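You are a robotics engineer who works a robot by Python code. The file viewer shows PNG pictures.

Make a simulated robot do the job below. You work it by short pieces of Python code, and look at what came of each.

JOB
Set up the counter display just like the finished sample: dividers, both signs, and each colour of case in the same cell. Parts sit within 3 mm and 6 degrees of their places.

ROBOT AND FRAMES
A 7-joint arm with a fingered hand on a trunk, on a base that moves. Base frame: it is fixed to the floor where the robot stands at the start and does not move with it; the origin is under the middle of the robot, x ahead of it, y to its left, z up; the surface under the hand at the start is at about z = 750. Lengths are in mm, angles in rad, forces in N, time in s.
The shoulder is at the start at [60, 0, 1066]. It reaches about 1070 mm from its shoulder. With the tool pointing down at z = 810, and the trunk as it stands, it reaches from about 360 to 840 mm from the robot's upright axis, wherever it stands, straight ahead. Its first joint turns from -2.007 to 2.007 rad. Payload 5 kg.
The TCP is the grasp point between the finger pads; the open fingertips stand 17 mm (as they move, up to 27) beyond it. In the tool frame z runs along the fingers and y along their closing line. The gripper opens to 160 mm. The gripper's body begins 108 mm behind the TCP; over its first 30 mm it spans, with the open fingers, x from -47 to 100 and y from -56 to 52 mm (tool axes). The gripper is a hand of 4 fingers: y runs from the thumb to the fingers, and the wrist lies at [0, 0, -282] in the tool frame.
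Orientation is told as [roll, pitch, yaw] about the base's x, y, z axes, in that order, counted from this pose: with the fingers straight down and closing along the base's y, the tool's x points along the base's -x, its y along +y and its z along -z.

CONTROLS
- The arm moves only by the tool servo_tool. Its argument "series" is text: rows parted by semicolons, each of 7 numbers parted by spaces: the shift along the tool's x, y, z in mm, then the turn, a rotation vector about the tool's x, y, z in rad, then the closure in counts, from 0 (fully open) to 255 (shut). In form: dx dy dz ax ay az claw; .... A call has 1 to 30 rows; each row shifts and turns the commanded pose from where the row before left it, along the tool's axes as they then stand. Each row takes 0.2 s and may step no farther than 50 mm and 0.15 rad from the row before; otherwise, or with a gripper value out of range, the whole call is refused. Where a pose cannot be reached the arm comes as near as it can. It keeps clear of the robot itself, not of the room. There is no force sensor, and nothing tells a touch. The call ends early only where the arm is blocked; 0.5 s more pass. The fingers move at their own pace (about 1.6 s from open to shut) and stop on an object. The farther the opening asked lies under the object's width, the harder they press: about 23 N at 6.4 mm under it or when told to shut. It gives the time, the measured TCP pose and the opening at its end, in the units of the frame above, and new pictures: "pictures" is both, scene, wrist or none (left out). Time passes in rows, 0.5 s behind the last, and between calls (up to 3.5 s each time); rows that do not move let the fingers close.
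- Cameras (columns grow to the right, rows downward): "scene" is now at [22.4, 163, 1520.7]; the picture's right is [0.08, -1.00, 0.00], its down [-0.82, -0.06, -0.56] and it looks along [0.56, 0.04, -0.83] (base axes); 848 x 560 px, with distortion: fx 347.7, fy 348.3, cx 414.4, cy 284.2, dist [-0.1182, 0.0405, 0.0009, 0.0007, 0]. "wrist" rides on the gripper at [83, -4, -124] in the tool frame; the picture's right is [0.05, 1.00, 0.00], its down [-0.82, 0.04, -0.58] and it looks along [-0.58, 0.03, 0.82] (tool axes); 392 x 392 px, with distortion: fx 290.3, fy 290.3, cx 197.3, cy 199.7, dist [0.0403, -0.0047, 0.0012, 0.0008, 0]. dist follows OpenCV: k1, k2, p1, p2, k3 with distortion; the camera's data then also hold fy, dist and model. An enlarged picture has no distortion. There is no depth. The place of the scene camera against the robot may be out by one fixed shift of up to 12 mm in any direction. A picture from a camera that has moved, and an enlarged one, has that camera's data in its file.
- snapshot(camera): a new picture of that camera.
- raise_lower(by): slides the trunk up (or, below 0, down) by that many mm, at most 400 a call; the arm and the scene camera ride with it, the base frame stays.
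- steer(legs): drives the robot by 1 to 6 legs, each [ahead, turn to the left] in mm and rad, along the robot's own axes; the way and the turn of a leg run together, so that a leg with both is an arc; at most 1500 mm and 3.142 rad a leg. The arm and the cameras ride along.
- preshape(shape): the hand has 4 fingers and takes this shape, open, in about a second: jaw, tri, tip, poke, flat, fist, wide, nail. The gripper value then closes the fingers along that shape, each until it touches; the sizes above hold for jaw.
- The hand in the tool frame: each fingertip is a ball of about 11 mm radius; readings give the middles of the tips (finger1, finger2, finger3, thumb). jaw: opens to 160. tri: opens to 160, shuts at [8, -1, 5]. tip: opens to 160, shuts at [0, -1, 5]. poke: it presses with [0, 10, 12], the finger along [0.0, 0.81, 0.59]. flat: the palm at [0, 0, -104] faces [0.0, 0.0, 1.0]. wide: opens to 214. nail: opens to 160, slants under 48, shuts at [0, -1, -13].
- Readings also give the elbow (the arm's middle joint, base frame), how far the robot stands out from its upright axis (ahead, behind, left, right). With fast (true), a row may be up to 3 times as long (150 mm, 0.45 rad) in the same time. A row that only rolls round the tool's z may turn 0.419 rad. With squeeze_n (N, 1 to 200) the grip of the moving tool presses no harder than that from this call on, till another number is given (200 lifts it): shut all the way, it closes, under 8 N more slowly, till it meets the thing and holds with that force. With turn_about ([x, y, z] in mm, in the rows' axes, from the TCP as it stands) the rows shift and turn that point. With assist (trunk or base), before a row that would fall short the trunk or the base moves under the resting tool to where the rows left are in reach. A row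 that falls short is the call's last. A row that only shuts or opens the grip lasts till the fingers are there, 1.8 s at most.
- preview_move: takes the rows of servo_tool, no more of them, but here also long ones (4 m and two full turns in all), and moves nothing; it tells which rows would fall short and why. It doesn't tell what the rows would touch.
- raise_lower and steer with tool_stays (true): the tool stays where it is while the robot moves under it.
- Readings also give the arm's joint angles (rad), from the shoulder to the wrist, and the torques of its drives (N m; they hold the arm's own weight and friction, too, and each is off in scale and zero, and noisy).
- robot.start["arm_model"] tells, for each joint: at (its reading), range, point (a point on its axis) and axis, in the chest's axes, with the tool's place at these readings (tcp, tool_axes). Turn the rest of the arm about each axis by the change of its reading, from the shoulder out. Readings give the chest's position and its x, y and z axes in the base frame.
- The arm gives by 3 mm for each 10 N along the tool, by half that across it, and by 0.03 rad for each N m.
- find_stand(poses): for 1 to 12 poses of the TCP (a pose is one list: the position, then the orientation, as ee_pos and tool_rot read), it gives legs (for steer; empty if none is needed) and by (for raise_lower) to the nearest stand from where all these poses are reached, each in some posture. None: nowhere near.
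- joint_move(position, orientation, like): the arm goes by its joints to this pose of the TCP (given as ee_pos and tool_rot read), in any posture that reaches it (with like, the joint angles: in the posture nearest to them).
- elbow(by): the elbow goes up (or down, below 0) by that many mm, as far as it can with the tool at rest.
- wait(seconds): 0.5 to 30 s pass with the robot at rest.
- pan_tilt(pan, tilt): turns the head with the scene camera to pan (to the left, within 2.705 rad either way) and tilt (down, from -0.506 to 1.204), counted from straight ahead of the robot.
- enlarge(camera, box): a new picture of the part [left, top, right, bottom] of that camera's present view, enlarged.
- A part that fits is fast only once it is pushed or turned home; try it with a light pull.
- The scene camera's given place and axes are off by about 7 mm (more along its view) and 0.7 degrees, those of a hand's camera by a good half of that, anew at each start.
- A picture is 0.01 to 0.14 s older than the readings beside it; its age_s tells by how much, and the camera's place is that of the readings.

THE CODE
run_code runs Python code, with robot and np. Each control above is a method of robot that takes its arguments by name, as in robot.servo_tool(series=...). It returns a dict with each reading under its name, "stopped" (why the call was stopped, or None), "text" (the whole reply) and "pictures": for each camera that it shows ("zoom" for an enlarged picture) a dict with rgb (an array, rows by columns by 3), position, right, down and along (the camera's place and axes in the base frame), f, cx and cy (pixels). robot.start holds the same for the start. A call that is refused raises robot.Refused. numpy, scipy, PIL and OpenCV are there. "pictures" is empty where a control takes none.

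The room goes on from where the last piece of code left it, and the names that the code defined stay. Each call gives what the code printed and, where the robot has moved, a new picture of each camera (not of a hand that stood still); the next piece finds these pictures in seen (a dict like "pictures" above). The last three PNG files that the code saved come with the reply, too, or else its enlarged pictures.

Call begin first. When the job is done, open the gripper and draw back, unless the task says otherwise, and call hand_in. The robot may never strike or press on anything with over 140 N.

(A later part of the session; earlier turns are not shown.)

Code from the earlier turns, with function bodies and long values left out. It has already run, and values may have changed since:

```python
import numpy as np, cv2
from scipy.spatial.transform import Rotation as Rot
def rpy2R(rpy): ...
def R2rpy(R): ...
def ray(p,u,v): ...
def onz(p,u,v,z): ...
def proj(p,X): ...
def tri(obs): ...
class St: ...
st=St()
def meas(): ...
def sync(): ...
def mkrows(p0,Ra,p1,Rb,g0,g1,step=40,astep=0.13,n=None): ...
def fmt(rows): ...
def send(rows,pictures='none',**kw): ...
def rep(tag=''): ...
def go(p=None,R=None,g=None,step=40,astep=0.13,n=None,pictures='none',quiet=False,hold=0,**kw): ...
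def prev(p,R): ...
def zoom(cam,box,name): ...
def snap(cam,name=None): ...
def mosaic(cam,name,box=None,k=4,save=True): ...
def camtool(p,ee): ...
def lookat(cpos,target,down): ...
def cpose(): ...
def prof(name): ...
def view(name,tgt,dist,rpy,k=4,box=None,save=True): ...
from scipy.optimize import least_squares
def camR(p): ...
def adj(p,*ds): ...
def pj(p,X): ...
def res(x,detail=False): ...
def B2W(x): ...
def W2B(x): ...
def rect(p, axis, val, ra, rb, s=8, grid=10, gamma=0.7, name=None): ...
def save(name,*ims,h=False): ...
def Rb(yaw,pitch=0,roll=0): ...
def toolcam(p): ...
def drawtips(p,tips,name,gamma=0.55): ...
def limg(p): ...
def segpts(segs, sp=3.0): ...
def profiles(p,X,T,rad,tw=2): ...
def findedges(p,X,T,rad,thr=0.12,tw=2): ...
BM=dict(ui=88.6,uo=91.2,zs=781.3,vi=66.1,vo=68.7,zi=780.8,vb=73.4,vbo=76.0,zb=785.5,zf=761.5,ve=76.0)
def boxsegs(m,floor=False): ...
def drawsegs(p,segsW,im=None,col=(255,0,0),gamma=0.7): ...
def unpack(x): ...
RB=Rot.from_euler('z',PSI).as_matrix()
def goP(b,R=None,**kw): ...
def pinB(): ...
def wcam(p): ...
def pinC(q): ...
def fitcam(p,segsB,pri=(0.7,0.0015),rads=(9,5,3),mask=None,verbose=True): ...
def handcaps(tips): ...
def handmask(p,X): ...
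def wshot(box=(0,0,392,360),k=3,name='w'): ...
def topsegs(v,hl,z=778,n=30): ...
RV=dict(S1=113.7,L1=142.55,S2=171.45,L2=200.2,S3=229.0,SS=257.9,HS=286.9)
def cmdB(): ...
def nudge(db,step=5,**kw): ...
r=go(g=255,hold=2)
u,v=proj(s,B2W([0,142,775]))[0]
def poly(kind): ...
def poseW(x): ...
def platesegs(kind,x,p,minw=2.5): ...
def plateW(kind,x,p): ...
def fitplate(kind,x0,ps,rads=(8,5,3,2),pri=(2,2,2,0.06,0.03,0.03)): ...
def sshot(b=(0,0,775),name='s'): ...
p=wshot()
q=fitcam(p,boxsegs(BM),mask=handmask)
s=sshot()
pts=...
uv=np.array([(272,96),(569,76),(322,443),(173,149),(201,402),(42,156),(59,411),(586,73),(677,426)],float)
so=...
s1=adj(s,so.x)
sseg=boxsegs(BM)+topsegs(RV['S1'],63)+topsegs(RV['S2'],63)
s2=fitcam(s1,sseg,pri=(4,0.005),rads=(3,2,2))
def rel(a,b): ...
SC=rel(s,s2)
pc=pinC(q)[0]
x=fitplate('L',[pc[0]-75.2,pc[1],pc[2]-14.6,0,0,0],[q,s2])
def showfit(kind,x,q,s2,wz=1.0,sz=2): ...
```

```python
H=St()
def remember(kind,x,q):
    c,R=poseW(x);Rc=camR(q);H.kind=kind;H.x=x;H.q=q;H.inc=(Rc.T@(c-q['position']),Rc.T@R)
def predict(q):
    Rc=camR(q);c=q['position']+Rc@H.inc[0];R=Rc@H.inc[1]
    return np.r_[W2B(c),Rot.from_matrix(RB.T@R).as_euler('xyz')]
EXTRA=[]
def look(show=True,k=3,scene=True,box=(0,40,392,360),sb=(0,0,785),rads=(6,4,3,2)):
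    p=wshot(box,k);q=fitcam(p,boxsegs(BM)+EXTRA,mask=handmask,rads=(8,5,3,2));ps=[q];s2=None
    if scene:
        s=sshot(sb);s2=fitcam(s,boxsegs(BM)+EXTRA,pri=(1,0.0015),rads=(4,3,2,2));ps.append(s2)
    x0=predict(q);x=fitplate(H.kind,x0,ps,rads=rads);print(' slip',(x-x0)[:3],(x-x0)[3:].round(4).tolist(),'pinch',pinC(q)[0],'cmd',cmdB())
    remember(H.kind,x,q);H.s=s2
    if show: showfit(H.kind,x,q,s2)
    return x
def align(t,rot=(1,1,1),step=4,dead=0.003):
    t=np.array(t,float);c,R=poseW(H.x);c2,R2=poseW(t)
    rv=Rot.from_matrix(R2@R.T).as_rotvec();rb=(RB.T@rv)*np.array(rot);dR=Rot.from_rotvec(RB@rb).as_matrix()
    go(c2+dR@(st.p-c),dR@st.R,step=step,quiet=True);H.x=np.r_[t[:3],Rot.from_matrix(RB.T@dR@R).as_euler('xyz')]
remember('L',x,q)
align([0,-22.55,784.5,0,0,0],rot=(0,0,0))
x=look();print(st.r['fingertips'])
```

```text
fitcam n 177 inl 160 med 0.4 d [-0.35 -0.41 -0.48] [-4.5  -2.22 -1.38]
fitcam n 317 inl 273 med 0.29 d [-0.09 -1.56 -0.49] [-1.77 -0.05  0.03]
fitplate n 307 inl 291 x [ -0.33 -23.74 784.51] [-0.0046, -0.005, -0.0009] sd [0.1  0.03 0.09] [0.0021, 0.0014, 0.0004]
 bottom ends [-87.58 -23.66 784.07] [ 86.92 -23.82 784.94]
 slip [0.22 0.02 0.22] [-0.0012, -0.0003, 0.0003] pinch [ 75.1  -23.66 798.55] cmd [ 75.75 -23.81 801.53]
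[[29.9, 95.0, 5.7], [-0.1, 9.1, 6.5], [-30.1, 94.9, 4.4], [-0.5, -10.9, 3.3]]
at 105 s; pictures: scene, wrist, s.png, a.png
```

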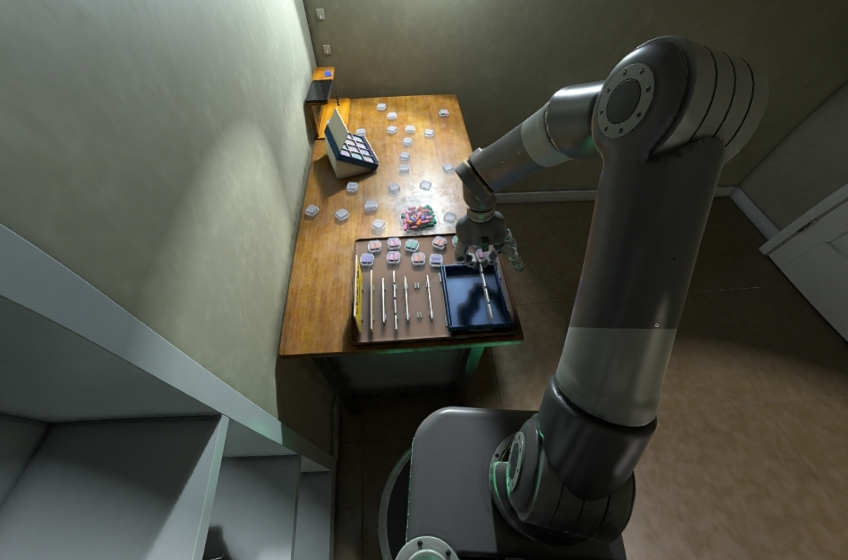

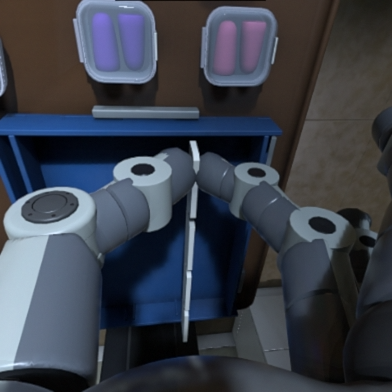

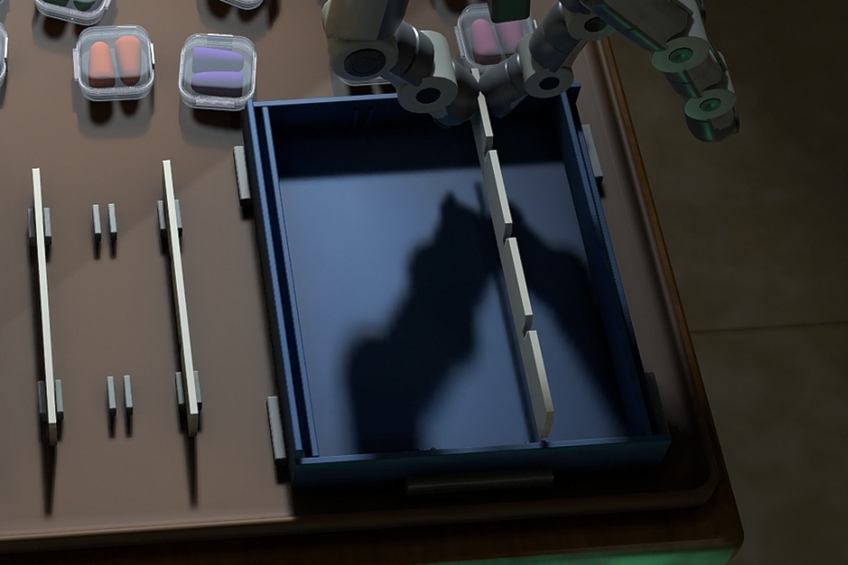

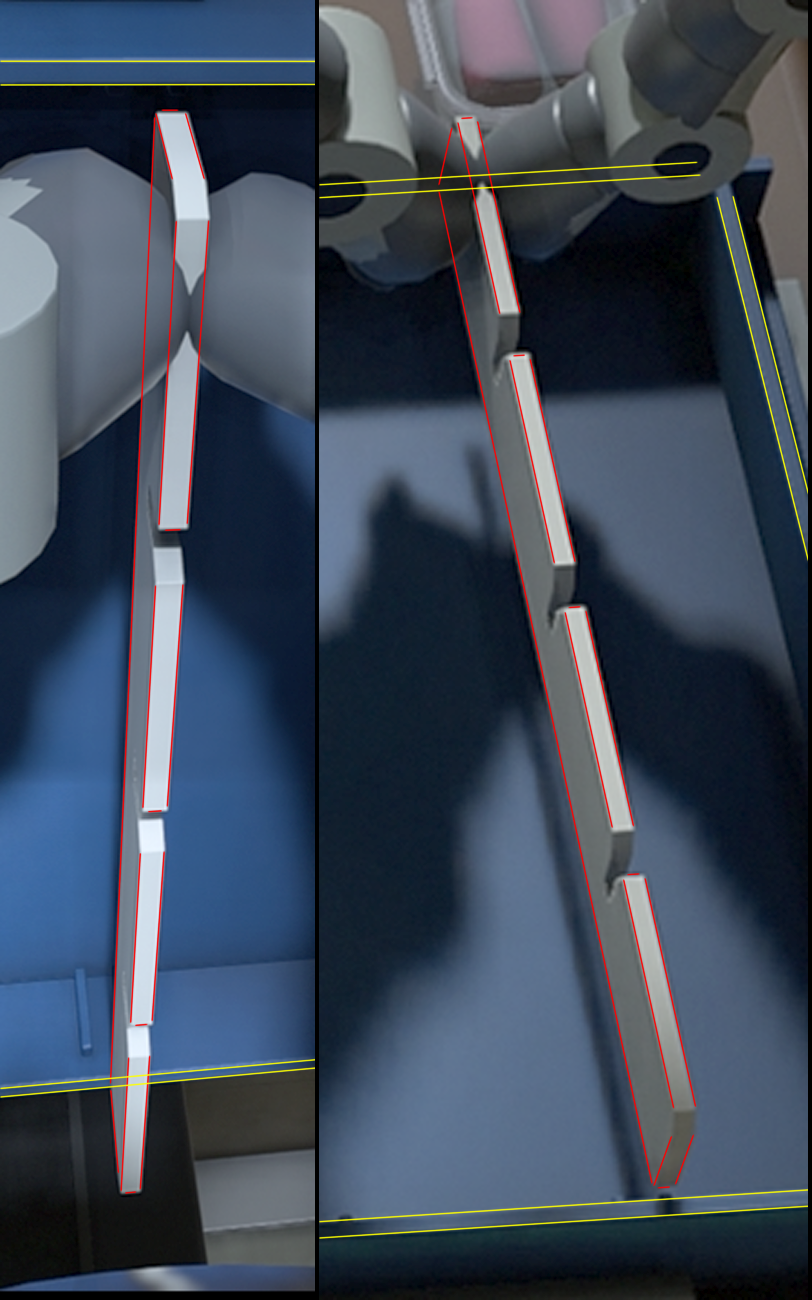

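```python
align([0,-22.8,779,0,0,0],rot=(0,0,0),step=2)
x=look(show=False)
```

```text
fitcam n 176 inl 171 med 0.28 d [ 0.25 -1.4   0.46] [-6.08 -2.93 -0.91]
fitcam n 315 inl 270 med 0.28 d [-0.23 -0.34 -0.39] [-0.34  0.04 -0.54]
fitplate n 306 inl 281 x [  0.55 -21.91 780.55] [-0.0047, -0.0058, -0.0002] sd [0.12 0.04 0.1 ] [0.0021, 0.002, 0.0004]
 bottom ends [-86.7  -21.9  780.05] [ 87.8  -21.93 781.06]
 slip [0.29 0.02 0.14] [-0.0007, -0.0031, 0.0003] pinch [ 75.73 -21.84 794.28] cmd [ 76.08 -22.87 796.03]
at 106 s; pictures: scene, wrist, s.png
```

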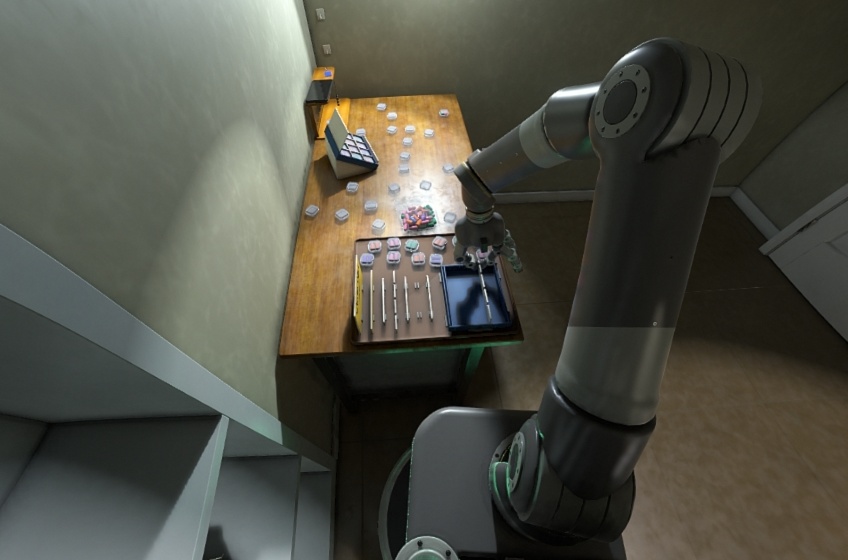

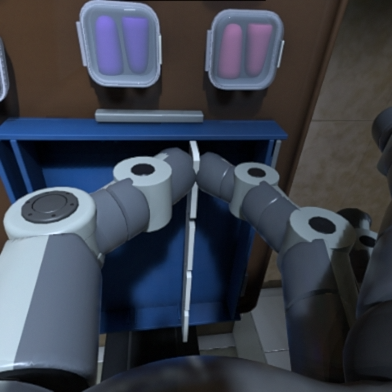

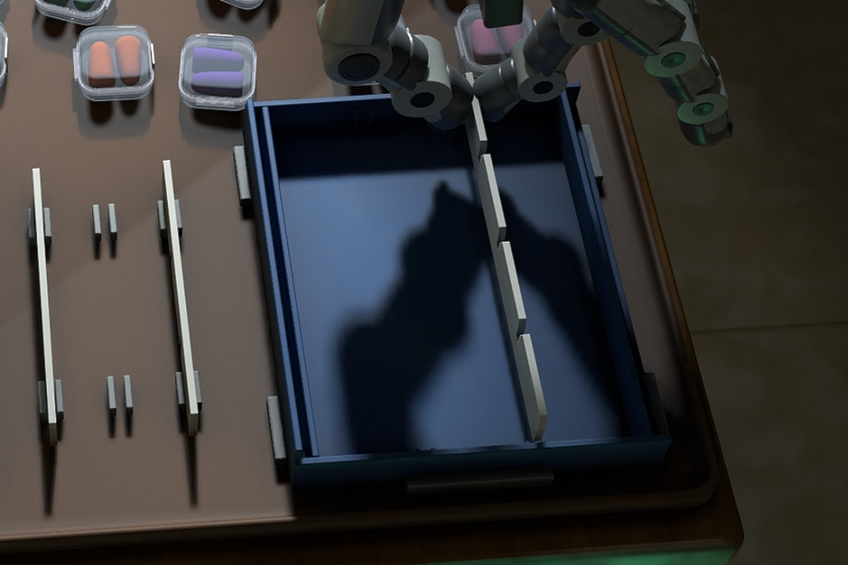

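```python
align([0.3,-22.3,774,0,0,0],rot=(0,0,0),step=2)
x=look(show=False)
```

```text
fitcam n 167 inl 162 med 0.36 d [-0.39 -0.05  0.95] [-3.51 -2.92  0.1 ]
fitcam n 319 inl 279 med 0.28 d [-0.64 -0.38 -0.68] [-0.87  0.49  0.51]
fitplate n 303 inl 272 x [  0.13 -21.6  774.94] [-0.005, -0.0058, -0.002] sd [0.08 0.04 0.08] [0.0021, 0.0011, 0.0003]
 bottom ends [-87.12 -21.42 774.43] [ 87.38 -21.78 775.45]
 slip [-0.05 -0.01  0.03] [0.0004, 0.0029, 0.0001] pinch [ 75.31 -21.65 788.87] cmd [ 75.83 -23.26 789.48]
at 107 s; pictures: scene, wrist, s.png
```

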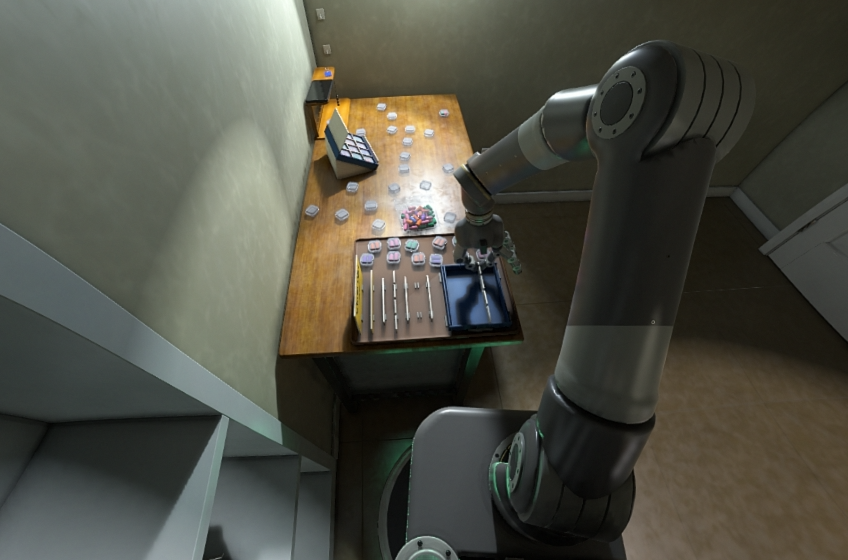

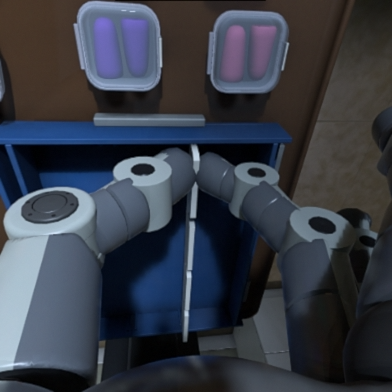

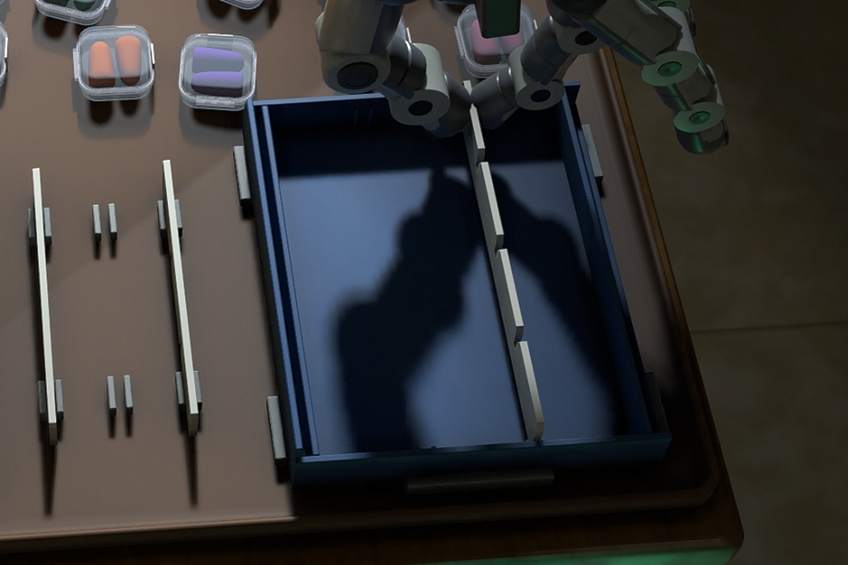

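```python
align([0.0,-22.2,769,0,0,0],rot=(0,0,0),step=2)
x=look(show=False)
if x[2]<771.5 and abs(x[4])<0.015:
    align([0.0,-22.4,762.3,0,0,0],rot=(0,0,0),step=2)
    x=look(show=True)
```

```text
fitcam n 139 inl 131 med 0.49 d [-0.21  0.62 -0.2 ] [ 3.24  0.68 -0.31]
fitcam n 315 inl 278 med 0.26 d [-0.32 -1.29 -0.26] [-1.54  0.02 -0.87]
fitplate n 286 inl 266 x [  0.29 -21.9  767.3 ] [-0.0129, -0.0126, 0.0011] sd [0.07 0.04 0.07] [0.0024, 0.001, 0.0004]
 bottom ends [-86.96 -21.99 766.2 ] [ 87.53 -21.8  768.39]
 slip [ 0.27 -0.05  0.28] [-0.0068, -0.001, 0.0002] pinch [ 75.12 -21.66 781.38] cmd [ 75.7  -23.86 783.54]
fitcam n 154 inl 144 med 0.44 d [-1.18 -1.22 -0.06] [-3.87  0.01 -2.1 ]
fitcam n 315 inl 278 med 0.24 d [-0.25 -2.32 -0.36] [-2.79 -0.24 -1.1 ]
fitplate n 281 inl 263 x [ -0.26 -22.73 763.44] [-0.006, -0.0008, -0.0008] sd [0.1  0.04 0.09] [0.0022, 0.0013, 0.0004]
 bottom ends [-87.51 -22.67 763.37] [ 86.99 -22.8  763.52]
 slip [-0.27  0.15  0.25] [0.0064, 0.0044, -0.0017] pinch [ 74.94 -22.66 776.72] cmd [ 75.42 -24.36 778.54]
at 109 s; pictures: scene, wrist, s.png, a.png
```

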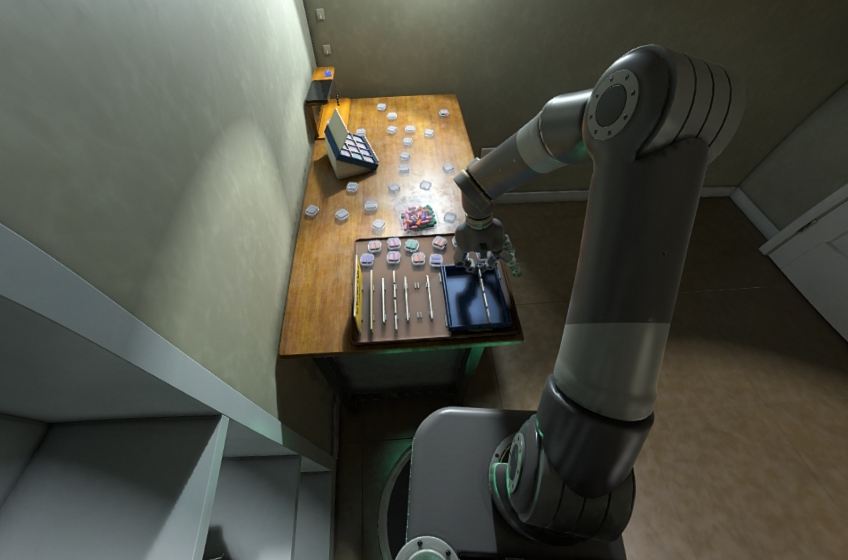

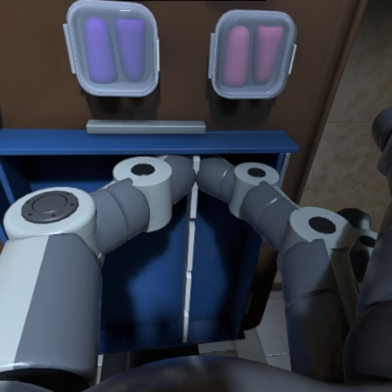

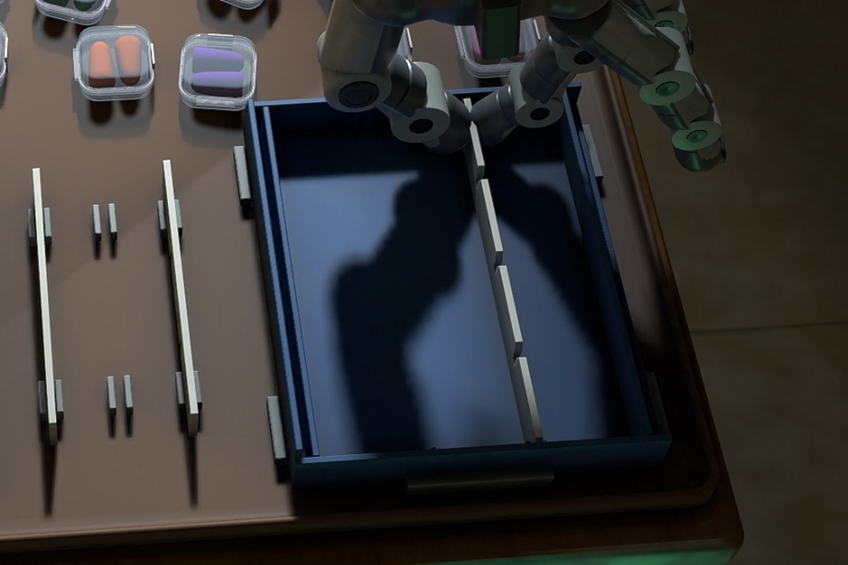

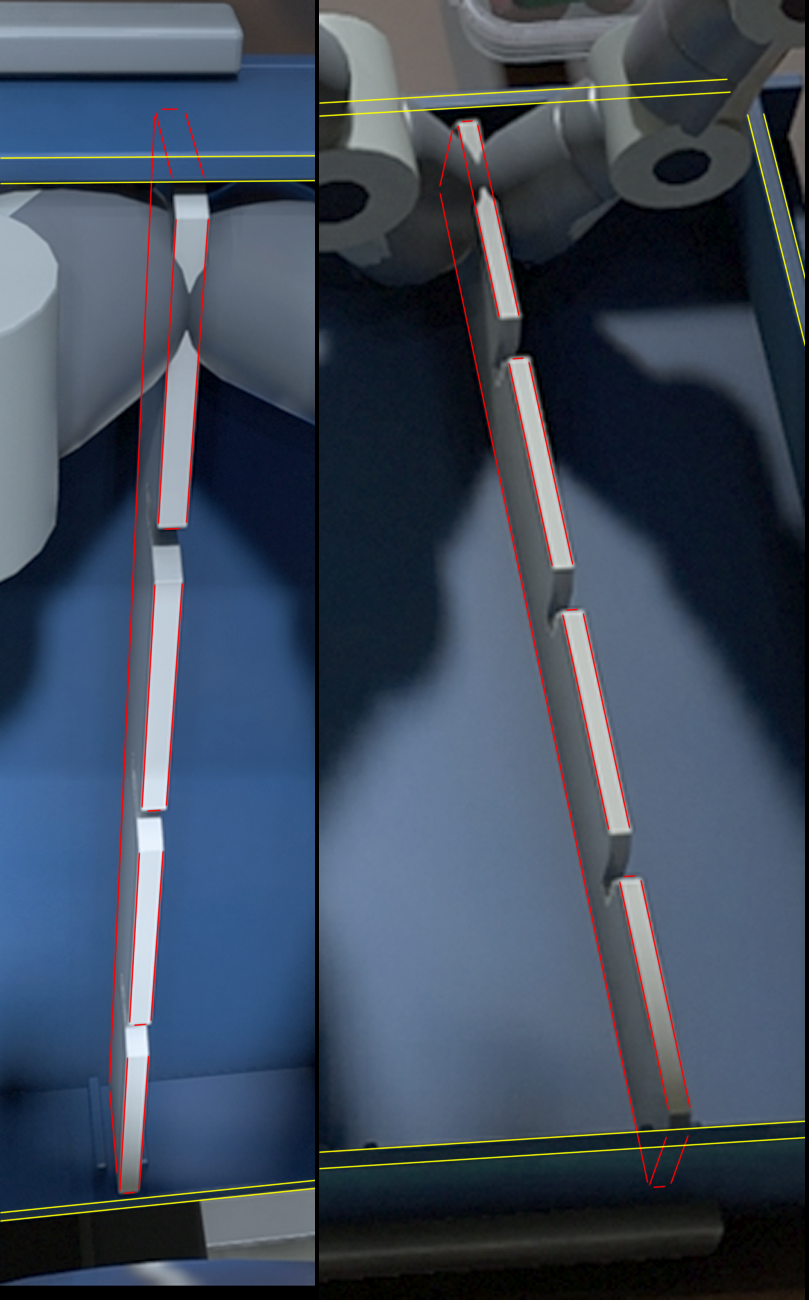

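```python
nudge([0,0,-1.2])
r=go(g=238,hold=3);print(r['fingertips'])
nudge([0,0,12],step=4);nudge([0,0,35],step=15)
def static(kind,x0,show=True,k=3,box=(0,40,392,360),sb=(0,0,785),rads=(6,4,3,2)):
    p=wshot(box,k);q=fitcam(p,boxsegs(BM)+EXTRA,mask=handmask,rads=(8,5,3,2));s=sshot(sb);s2=fitcam(s,boxsegs(BM)+EXTRA,pri=(1,0.0015),rads=(4,3,2,2))
    x=fitplate(kind,x0,[q,s2],rads=rads);H.q=q;H.s=s2
    if show: showfit(kind,x,q,s2)
    return x
xL1=static('L',[0,-22.55,761.1,0,0,0]);print(st.r['fingertips'])
```

```text
t 111.1 pos [573.5  46.7 782.8] rpy [0.132, 0.0, -3.01] open 12.7 err [0.69 1.23 0.85] aerr [8. 1. 2.]
[[30.0, 124.3, -14.8], [0.8, 15.7, 6.0], [-29.7, 122.2, -13.4], [0.7, -19.0, 3.6]]
fitcam n 200 inl 192 med 0.29 d [-0.43 -0.19  1.2 ] [-4.59 -2.31 -0.48]
fitcam n 335 inl 301 med 0.2 d [ 0.   -3.91 -1.43] [-4.33 -0.37  0.78]
fitplate n 293 inl 280 x [ -0.72 -22.92 762.81] [0.0048, 0.0003, -0.0018] sd [0.09 0.04 0.11] [0.0026, 0.0022, 0.0004]
 bottom ends [-87.97 -22.76 762.84] [ 86.53 -23.08 762.78]
[[29.9, 123.6, -14.9], [0.8, 15.7, 6.0], [-29.4, 121.9, -11.4], [0.1, -18.0, 3.8]]
at 113 s; pictures: scene, wrist, s.png, a.png
```

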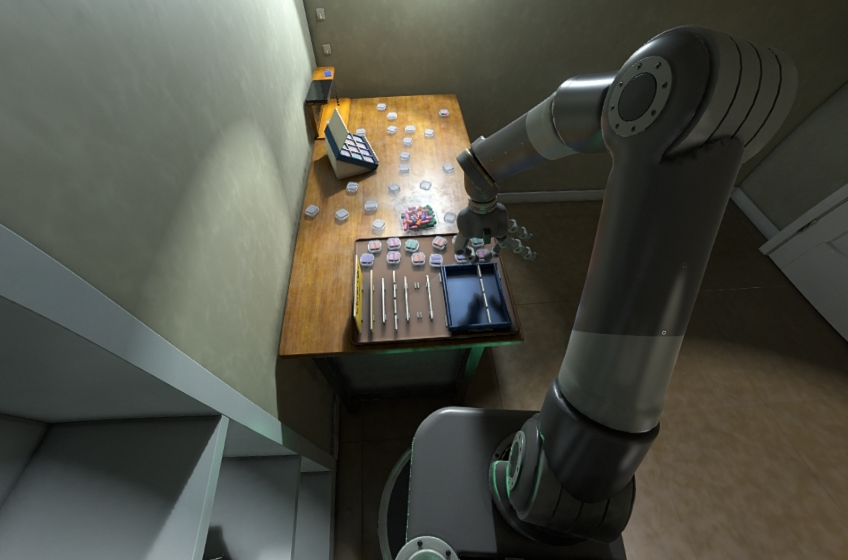

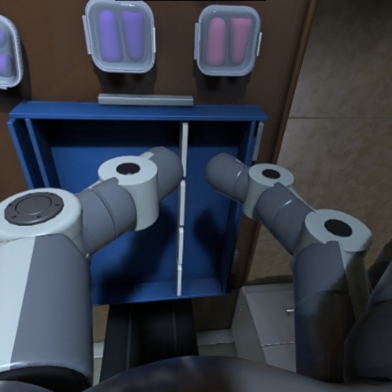

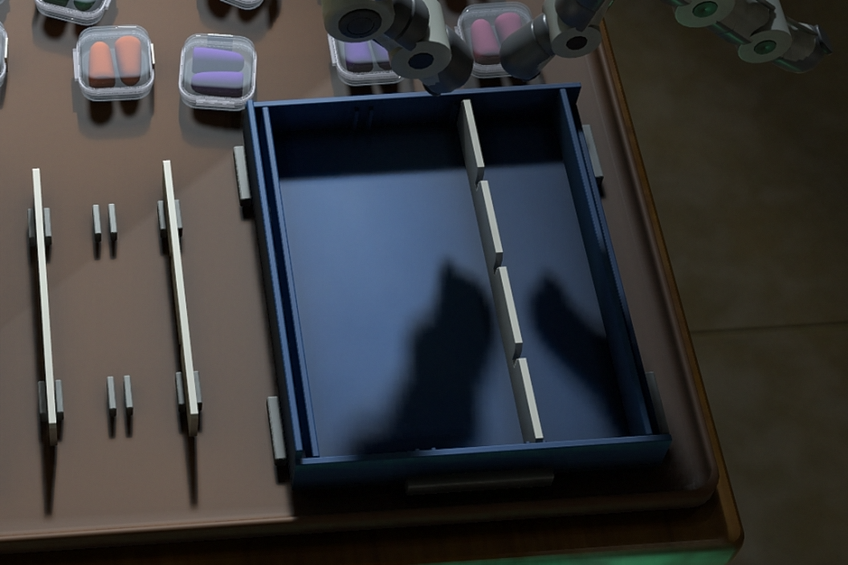

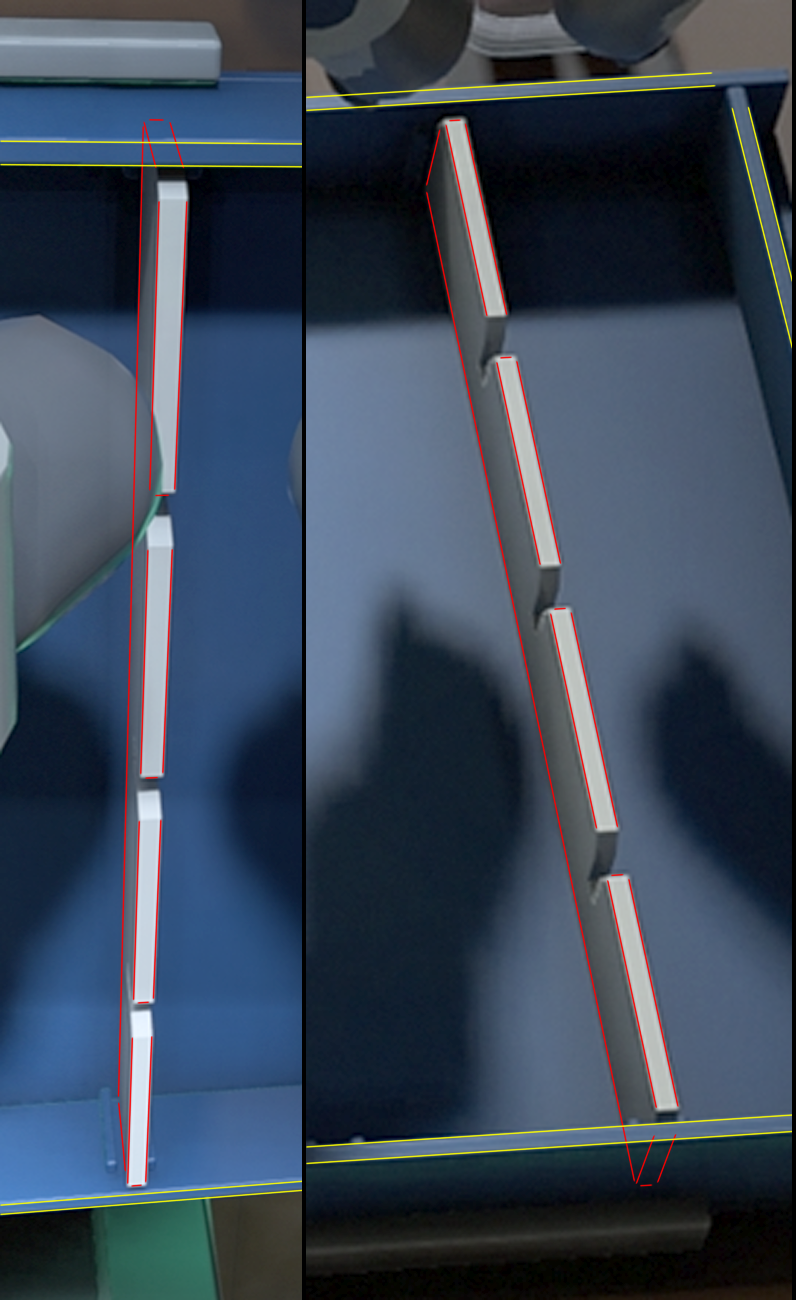

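```python
BM['zf']=762.5
RL=Rb(-np.pi,0,0.10)
goP([74.5,60,835],RL,g=240)
goP([74.5,199.5,830],RL)
goP([74.5,199.3,790],RL,step=10)
def racksegs(names):
    S_=[]
    for n in names:
        hl={'S':63,'L':84.5}[n[0]] if n not in('SS','HS') else 84;z={'SS':788.7,'HS':853.5}.get(n,778);S_+=topsegs(RV[n],hl,z)
        e={'S':64.6,'L':85.85}[n[0]] if n not in('SS','HS') else 85.4
        for sg in(-1,1): S_.append(([sg*e,RV[n]-0.9,z],[sg*e,RV[n]+0.9,z],8))
    return S_
def rackloc(names,show=True):
    segs=boxsegs(BM)+racksegs(names);p=wshot((0,40,392,360));q=fitcam(p,segs,mask=handmask,rads=(8,5,3,2));print(pinC(q),'cmd',cmdB(),'ee',pinB())
    if show: save('a',drawsegs(q,[(B2W(s[0]),B2W(s[1])) for s in segs]))
    H.q=q;return pinC(q)[0]
cur=rackloc(['S1','S2','L2','S3','SS'])
s=sshot((60,200,790))
```

```text
t 114.4 pos [564.4 130.7 836.5] rpy [0.098, 0.001, -3.013] open 10.7 err [ 3.37  1.88 -3.15] aerr [ 2. -1. -1.]
 t 115.6 pos [541.6 269.7 831.5] rpy [0.1, 0.001, -3.012] open 11.0 err [-1.42  2.55 -3.15] aerr [ 0. -1.  0.]
 t 116.9 pos [544.7 266.6 791.6] rpy [0.098, -0.001, -3.013] open 11.0 err [ 1.66 -0.36 -3.05] aerr [ 2.  1. -1.]
fitcam n 274 inl 234 med 0.44 d [ 1.02 -0.43  0.38] [ 1.78 -0.51 -2.11]
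(array([ 74.65, 198.5 , 787.05]), array([0.1 , 0.  , 3.14])) cmd [ 74.5 199.3 790. ] ee [ 76.09 198.74 786.95]
at 117 s; pictures: scene, wrist, a.png, s.png
```

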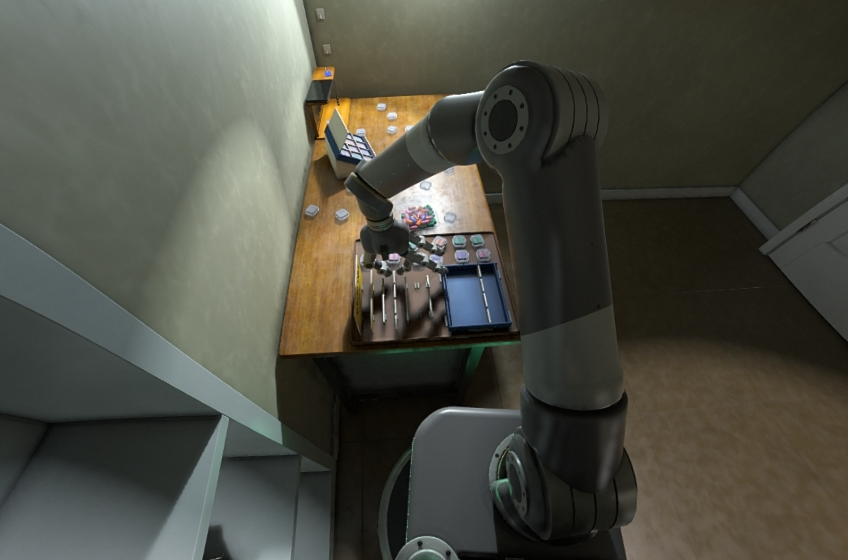

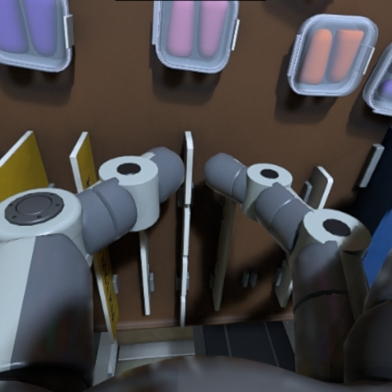

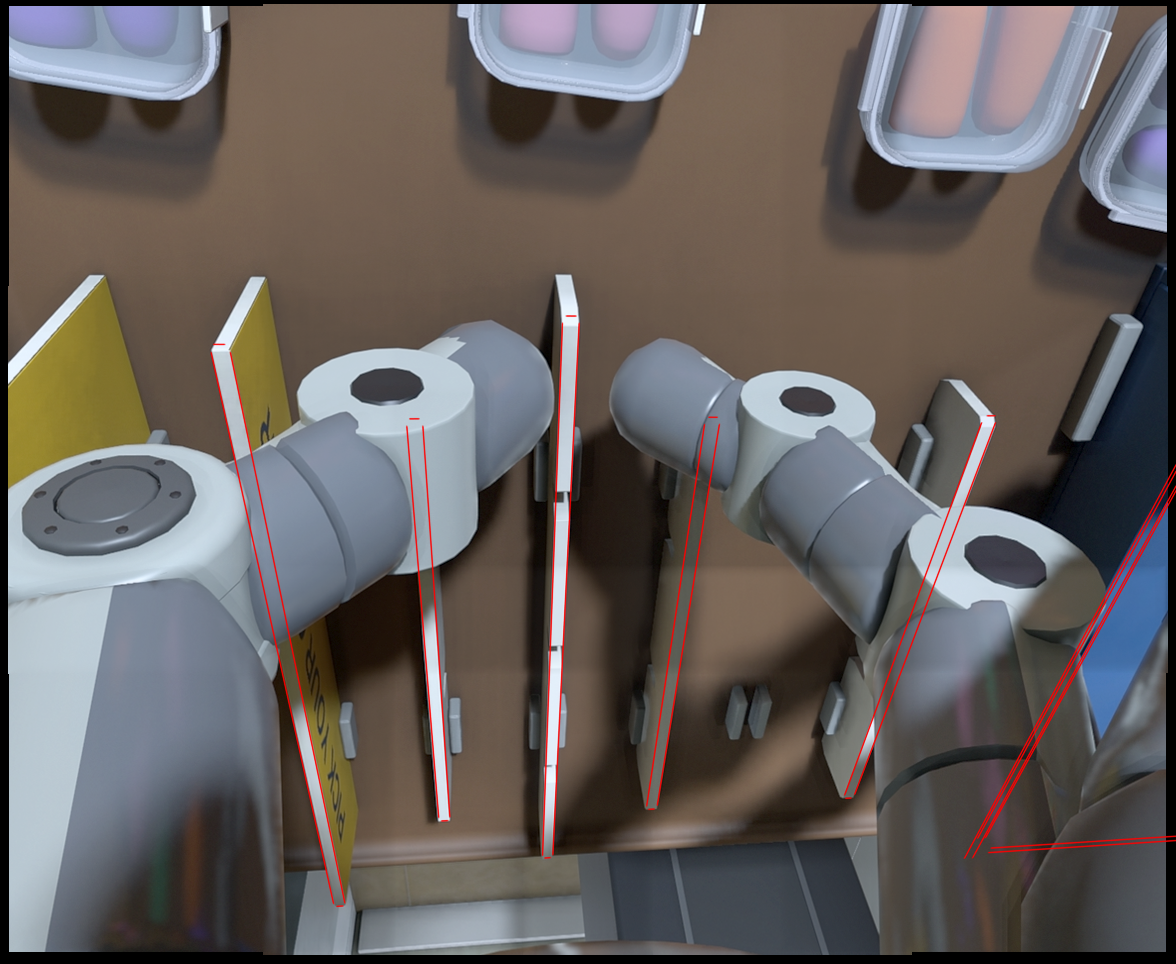

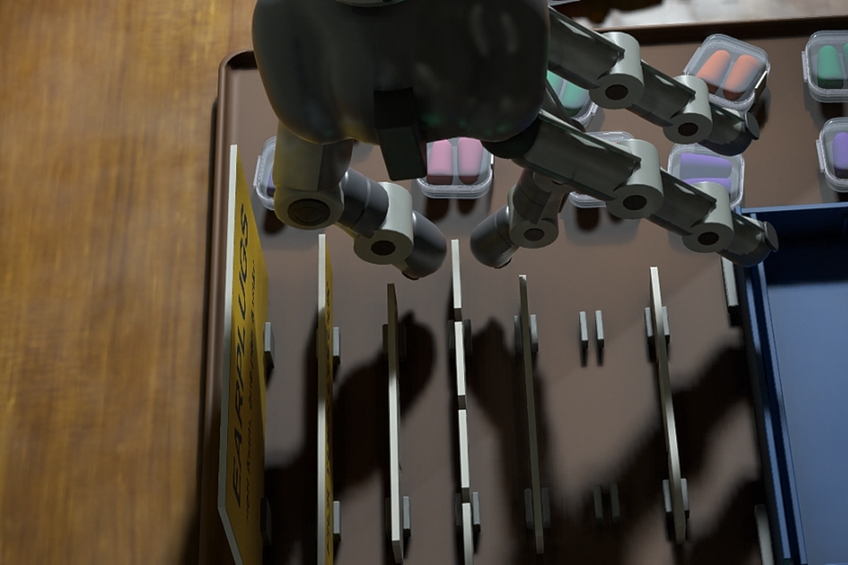

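```python
nudge(np.array([75,199.5,774.0])-cur,step=3)
cur=rackloc(['S1','S2','L2','S3','SS'])
s=sshot((60,200,790))
```

```text
fitcam n 260 inl 218 med 0.45 d [-0.07 -1.05  0.59] [-2.39 -0.79 -0.2 ]
(array([ 76.15, 201.3 , 775.63]), array([ 0.1 , -0.  ,  3.14])) cmd [ 74.85 200.3  776.95] ee [ 76.99 201.66 775.45]
at 118 s; pictures: scene, wrist, a.png, s.png
```

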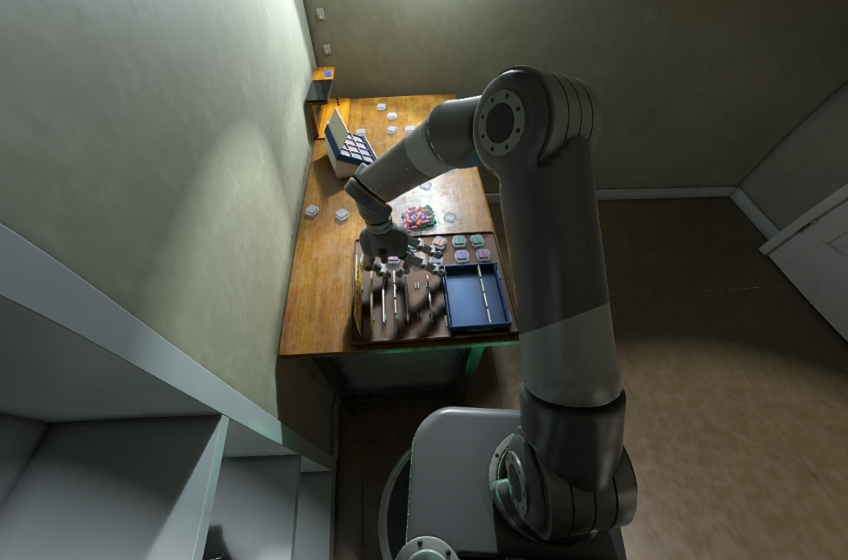

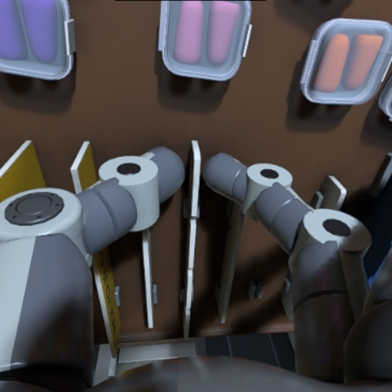

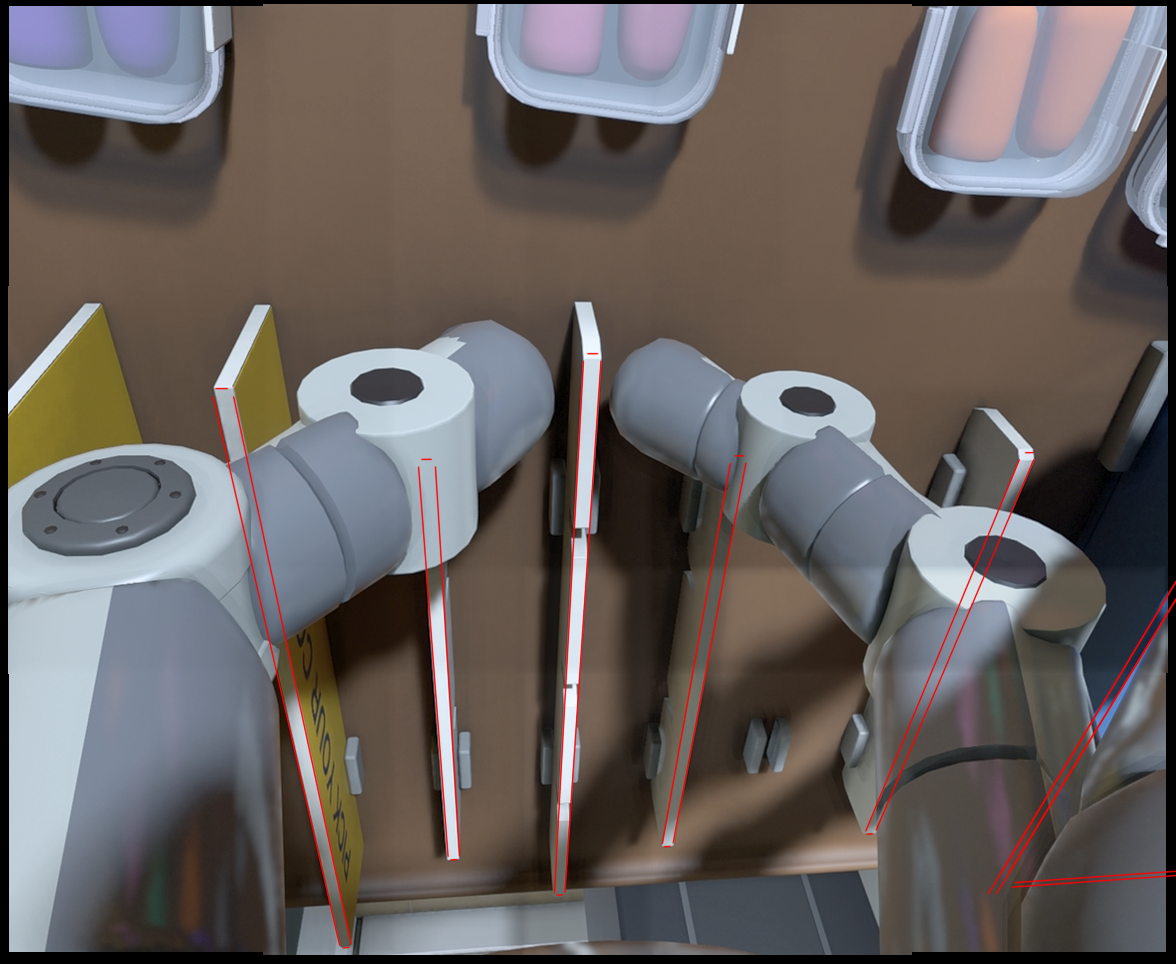

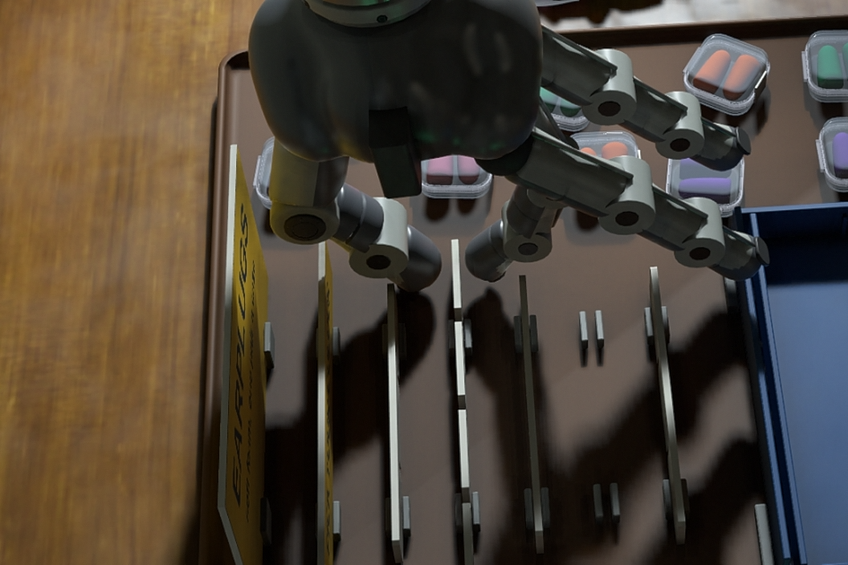

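```python
nudge([-0.5,-0.7,-1.5]);print(pinB())
def griplift(ups=(3,4,6,8,10,10),g=255,hold=2,**kw):
    rows=[[0]*6+[g]]*(1+hold)
    for u in ups: rows.append(list(st.R.T@np.array([0,0,u]))+[0,0,0,g])
    st.g=g;r=send(rows,**kw);st.p=st.p+[0,0,sum(ups)];rep();print(r['fingertips'])
griplift()
goP([75.1,100,818],Rb(-np.pi,0,0.14),step=20)
goP([75.1,21.5,806],Rb(-np.pi,0,0.14),step=20)
print(st.r['fingertips'])
x=look(rads=(12,8,5,3,2))
```

```text
[ 76.33 202.04 774.75]
 t 121.8 pos [543.  267.5 820.4] rpy [0.097, 0.001, -3.01] open 1.1 err [ 0.14  0.26 -0.69] aerr [ 3. -1.  2.]
[[30.3, 95.5, 3.4], [0.1, 7.4, 4.9], [-30.1, 95.4, 4.4], [-0.3, -11.1, 3.5]]
 t 123.3 pos [556.9 171.4 821.9] rpy [0.136, 0.002, -3.011] open 1.1 err [ 0.46  2.65 -0.71] aerr [ 4. -1.  1.]
 t 124.6 pos [568.2  92.4 807.1] rpy [0.136, 0.002, -3.011] open 1.1 err [ 1.63  1.49 -3.51] aerr [ 4. -1.  1.]
[[30.3, 95.5, 3.4], [0.1, 7.4, 4.9], [-30.1, 95.4, 4.4], [-0.3, -11.1, 3.5]]
fitcam n 242 inl 213 med 0.45 d [-0.42 -1.07  0.77] [-3.86  1.22  0.21]
fitcam n 320 inl 292 med 0.3 d [-0.11 -3.61 -0.61] [-3.95 -0.03  0.16]
fitplate n 304 inl 284 x [  0.49  23.01 789.63] [-0.0267, -0.0067, 0.0041] sd [0.08 0.03 0.07] [0.0022, 0.0016, 0.0004]
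 bottom ends [-86.76  22.65 789.05] [ 87.74  23.37 790.22]
 slip [-0.23 -0.27 -0.28] [-0.0175, -0.0032, 0.0061] pinch [ 75.89  23.3  803.39] cmd [ 75.1  21.5 806. ]
at 125 s; pictures: scene, wrist, s.png, a.png
```

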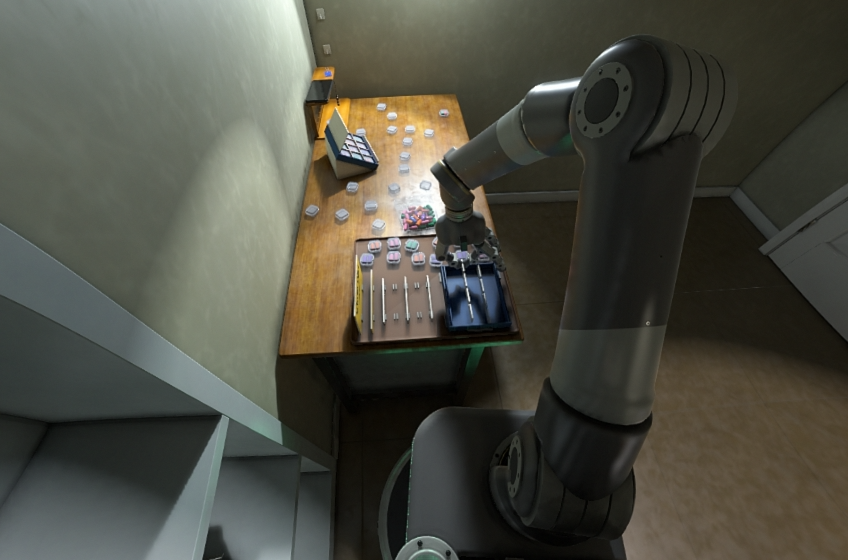

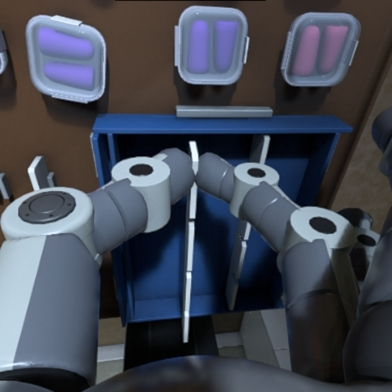

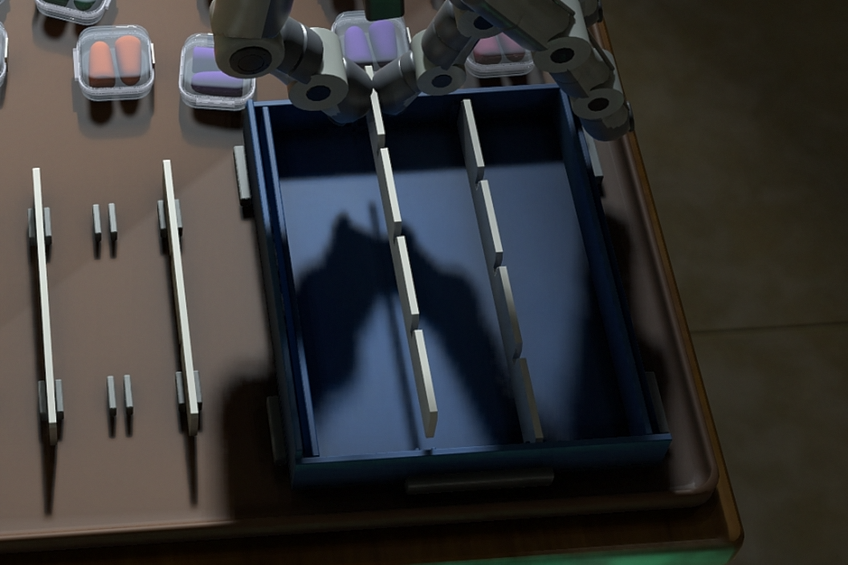

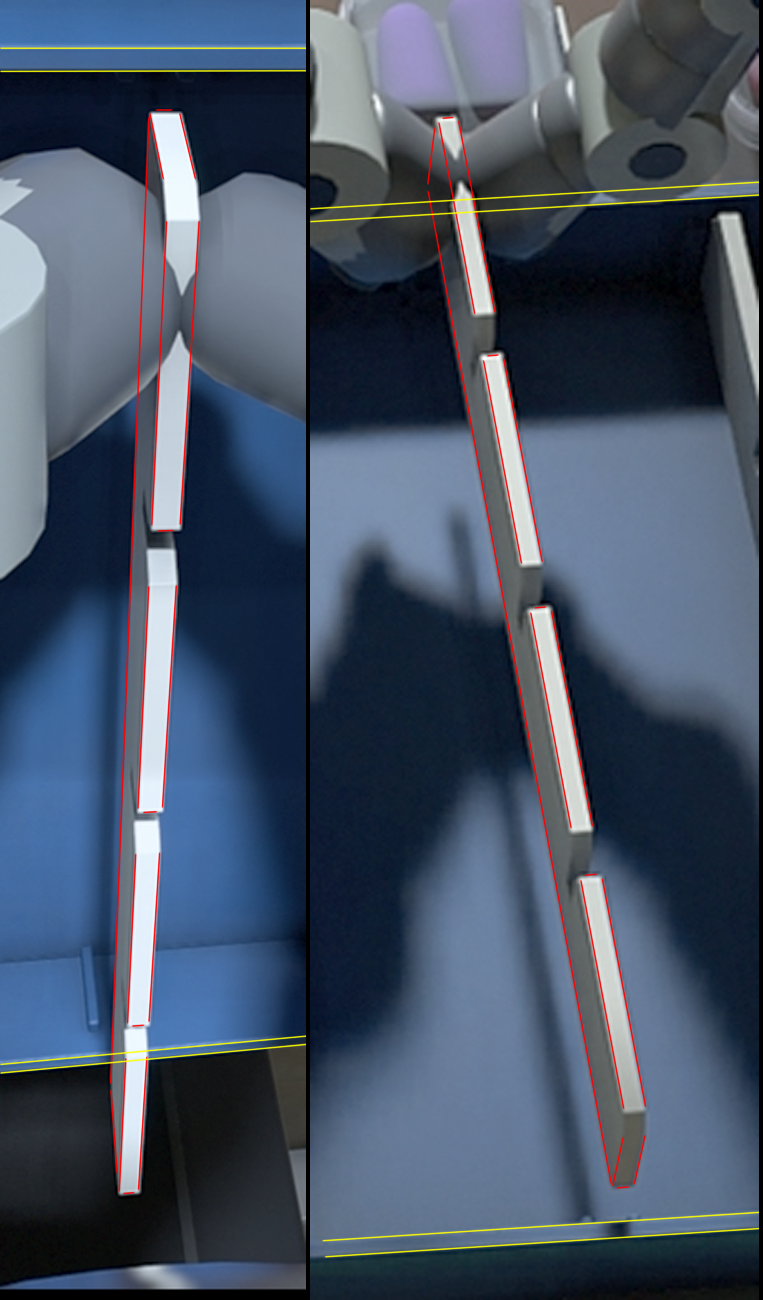

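```python
align([0,22.55,784.5,0,0,0],rot=(0,0,1),step=3)
x=look(show=False)
```

```text
fitcam n 238 inl 217 med 0.41 d [ 0.27 -1.68  1.01] [-6.91  0.31  0.63]
fitcam n 307 inl 282 med 0.27 d [-0.27 -4.77 -0.9 ] [-5.31 -0.07  0.56]
fitplate n 305 inl 286 x [  0.56  22.36 784.59] [-0.0277, -0.0053, 0.0034] sd [0.1  0.03 0.08] [0.002, 0.0017, 0.0004]
 bottom ends [-86.69  22.07 784.13] [ 87.8   22.65 785.05]
 slip [0.23 0.01 0.21] [0.0007, -0.001, 0.0005] pinch [ 75.76  22.57 797.97] cmd [ 74.6   20.74 800.87]
at 125 s; pictures: scene, wrist, s.png
```

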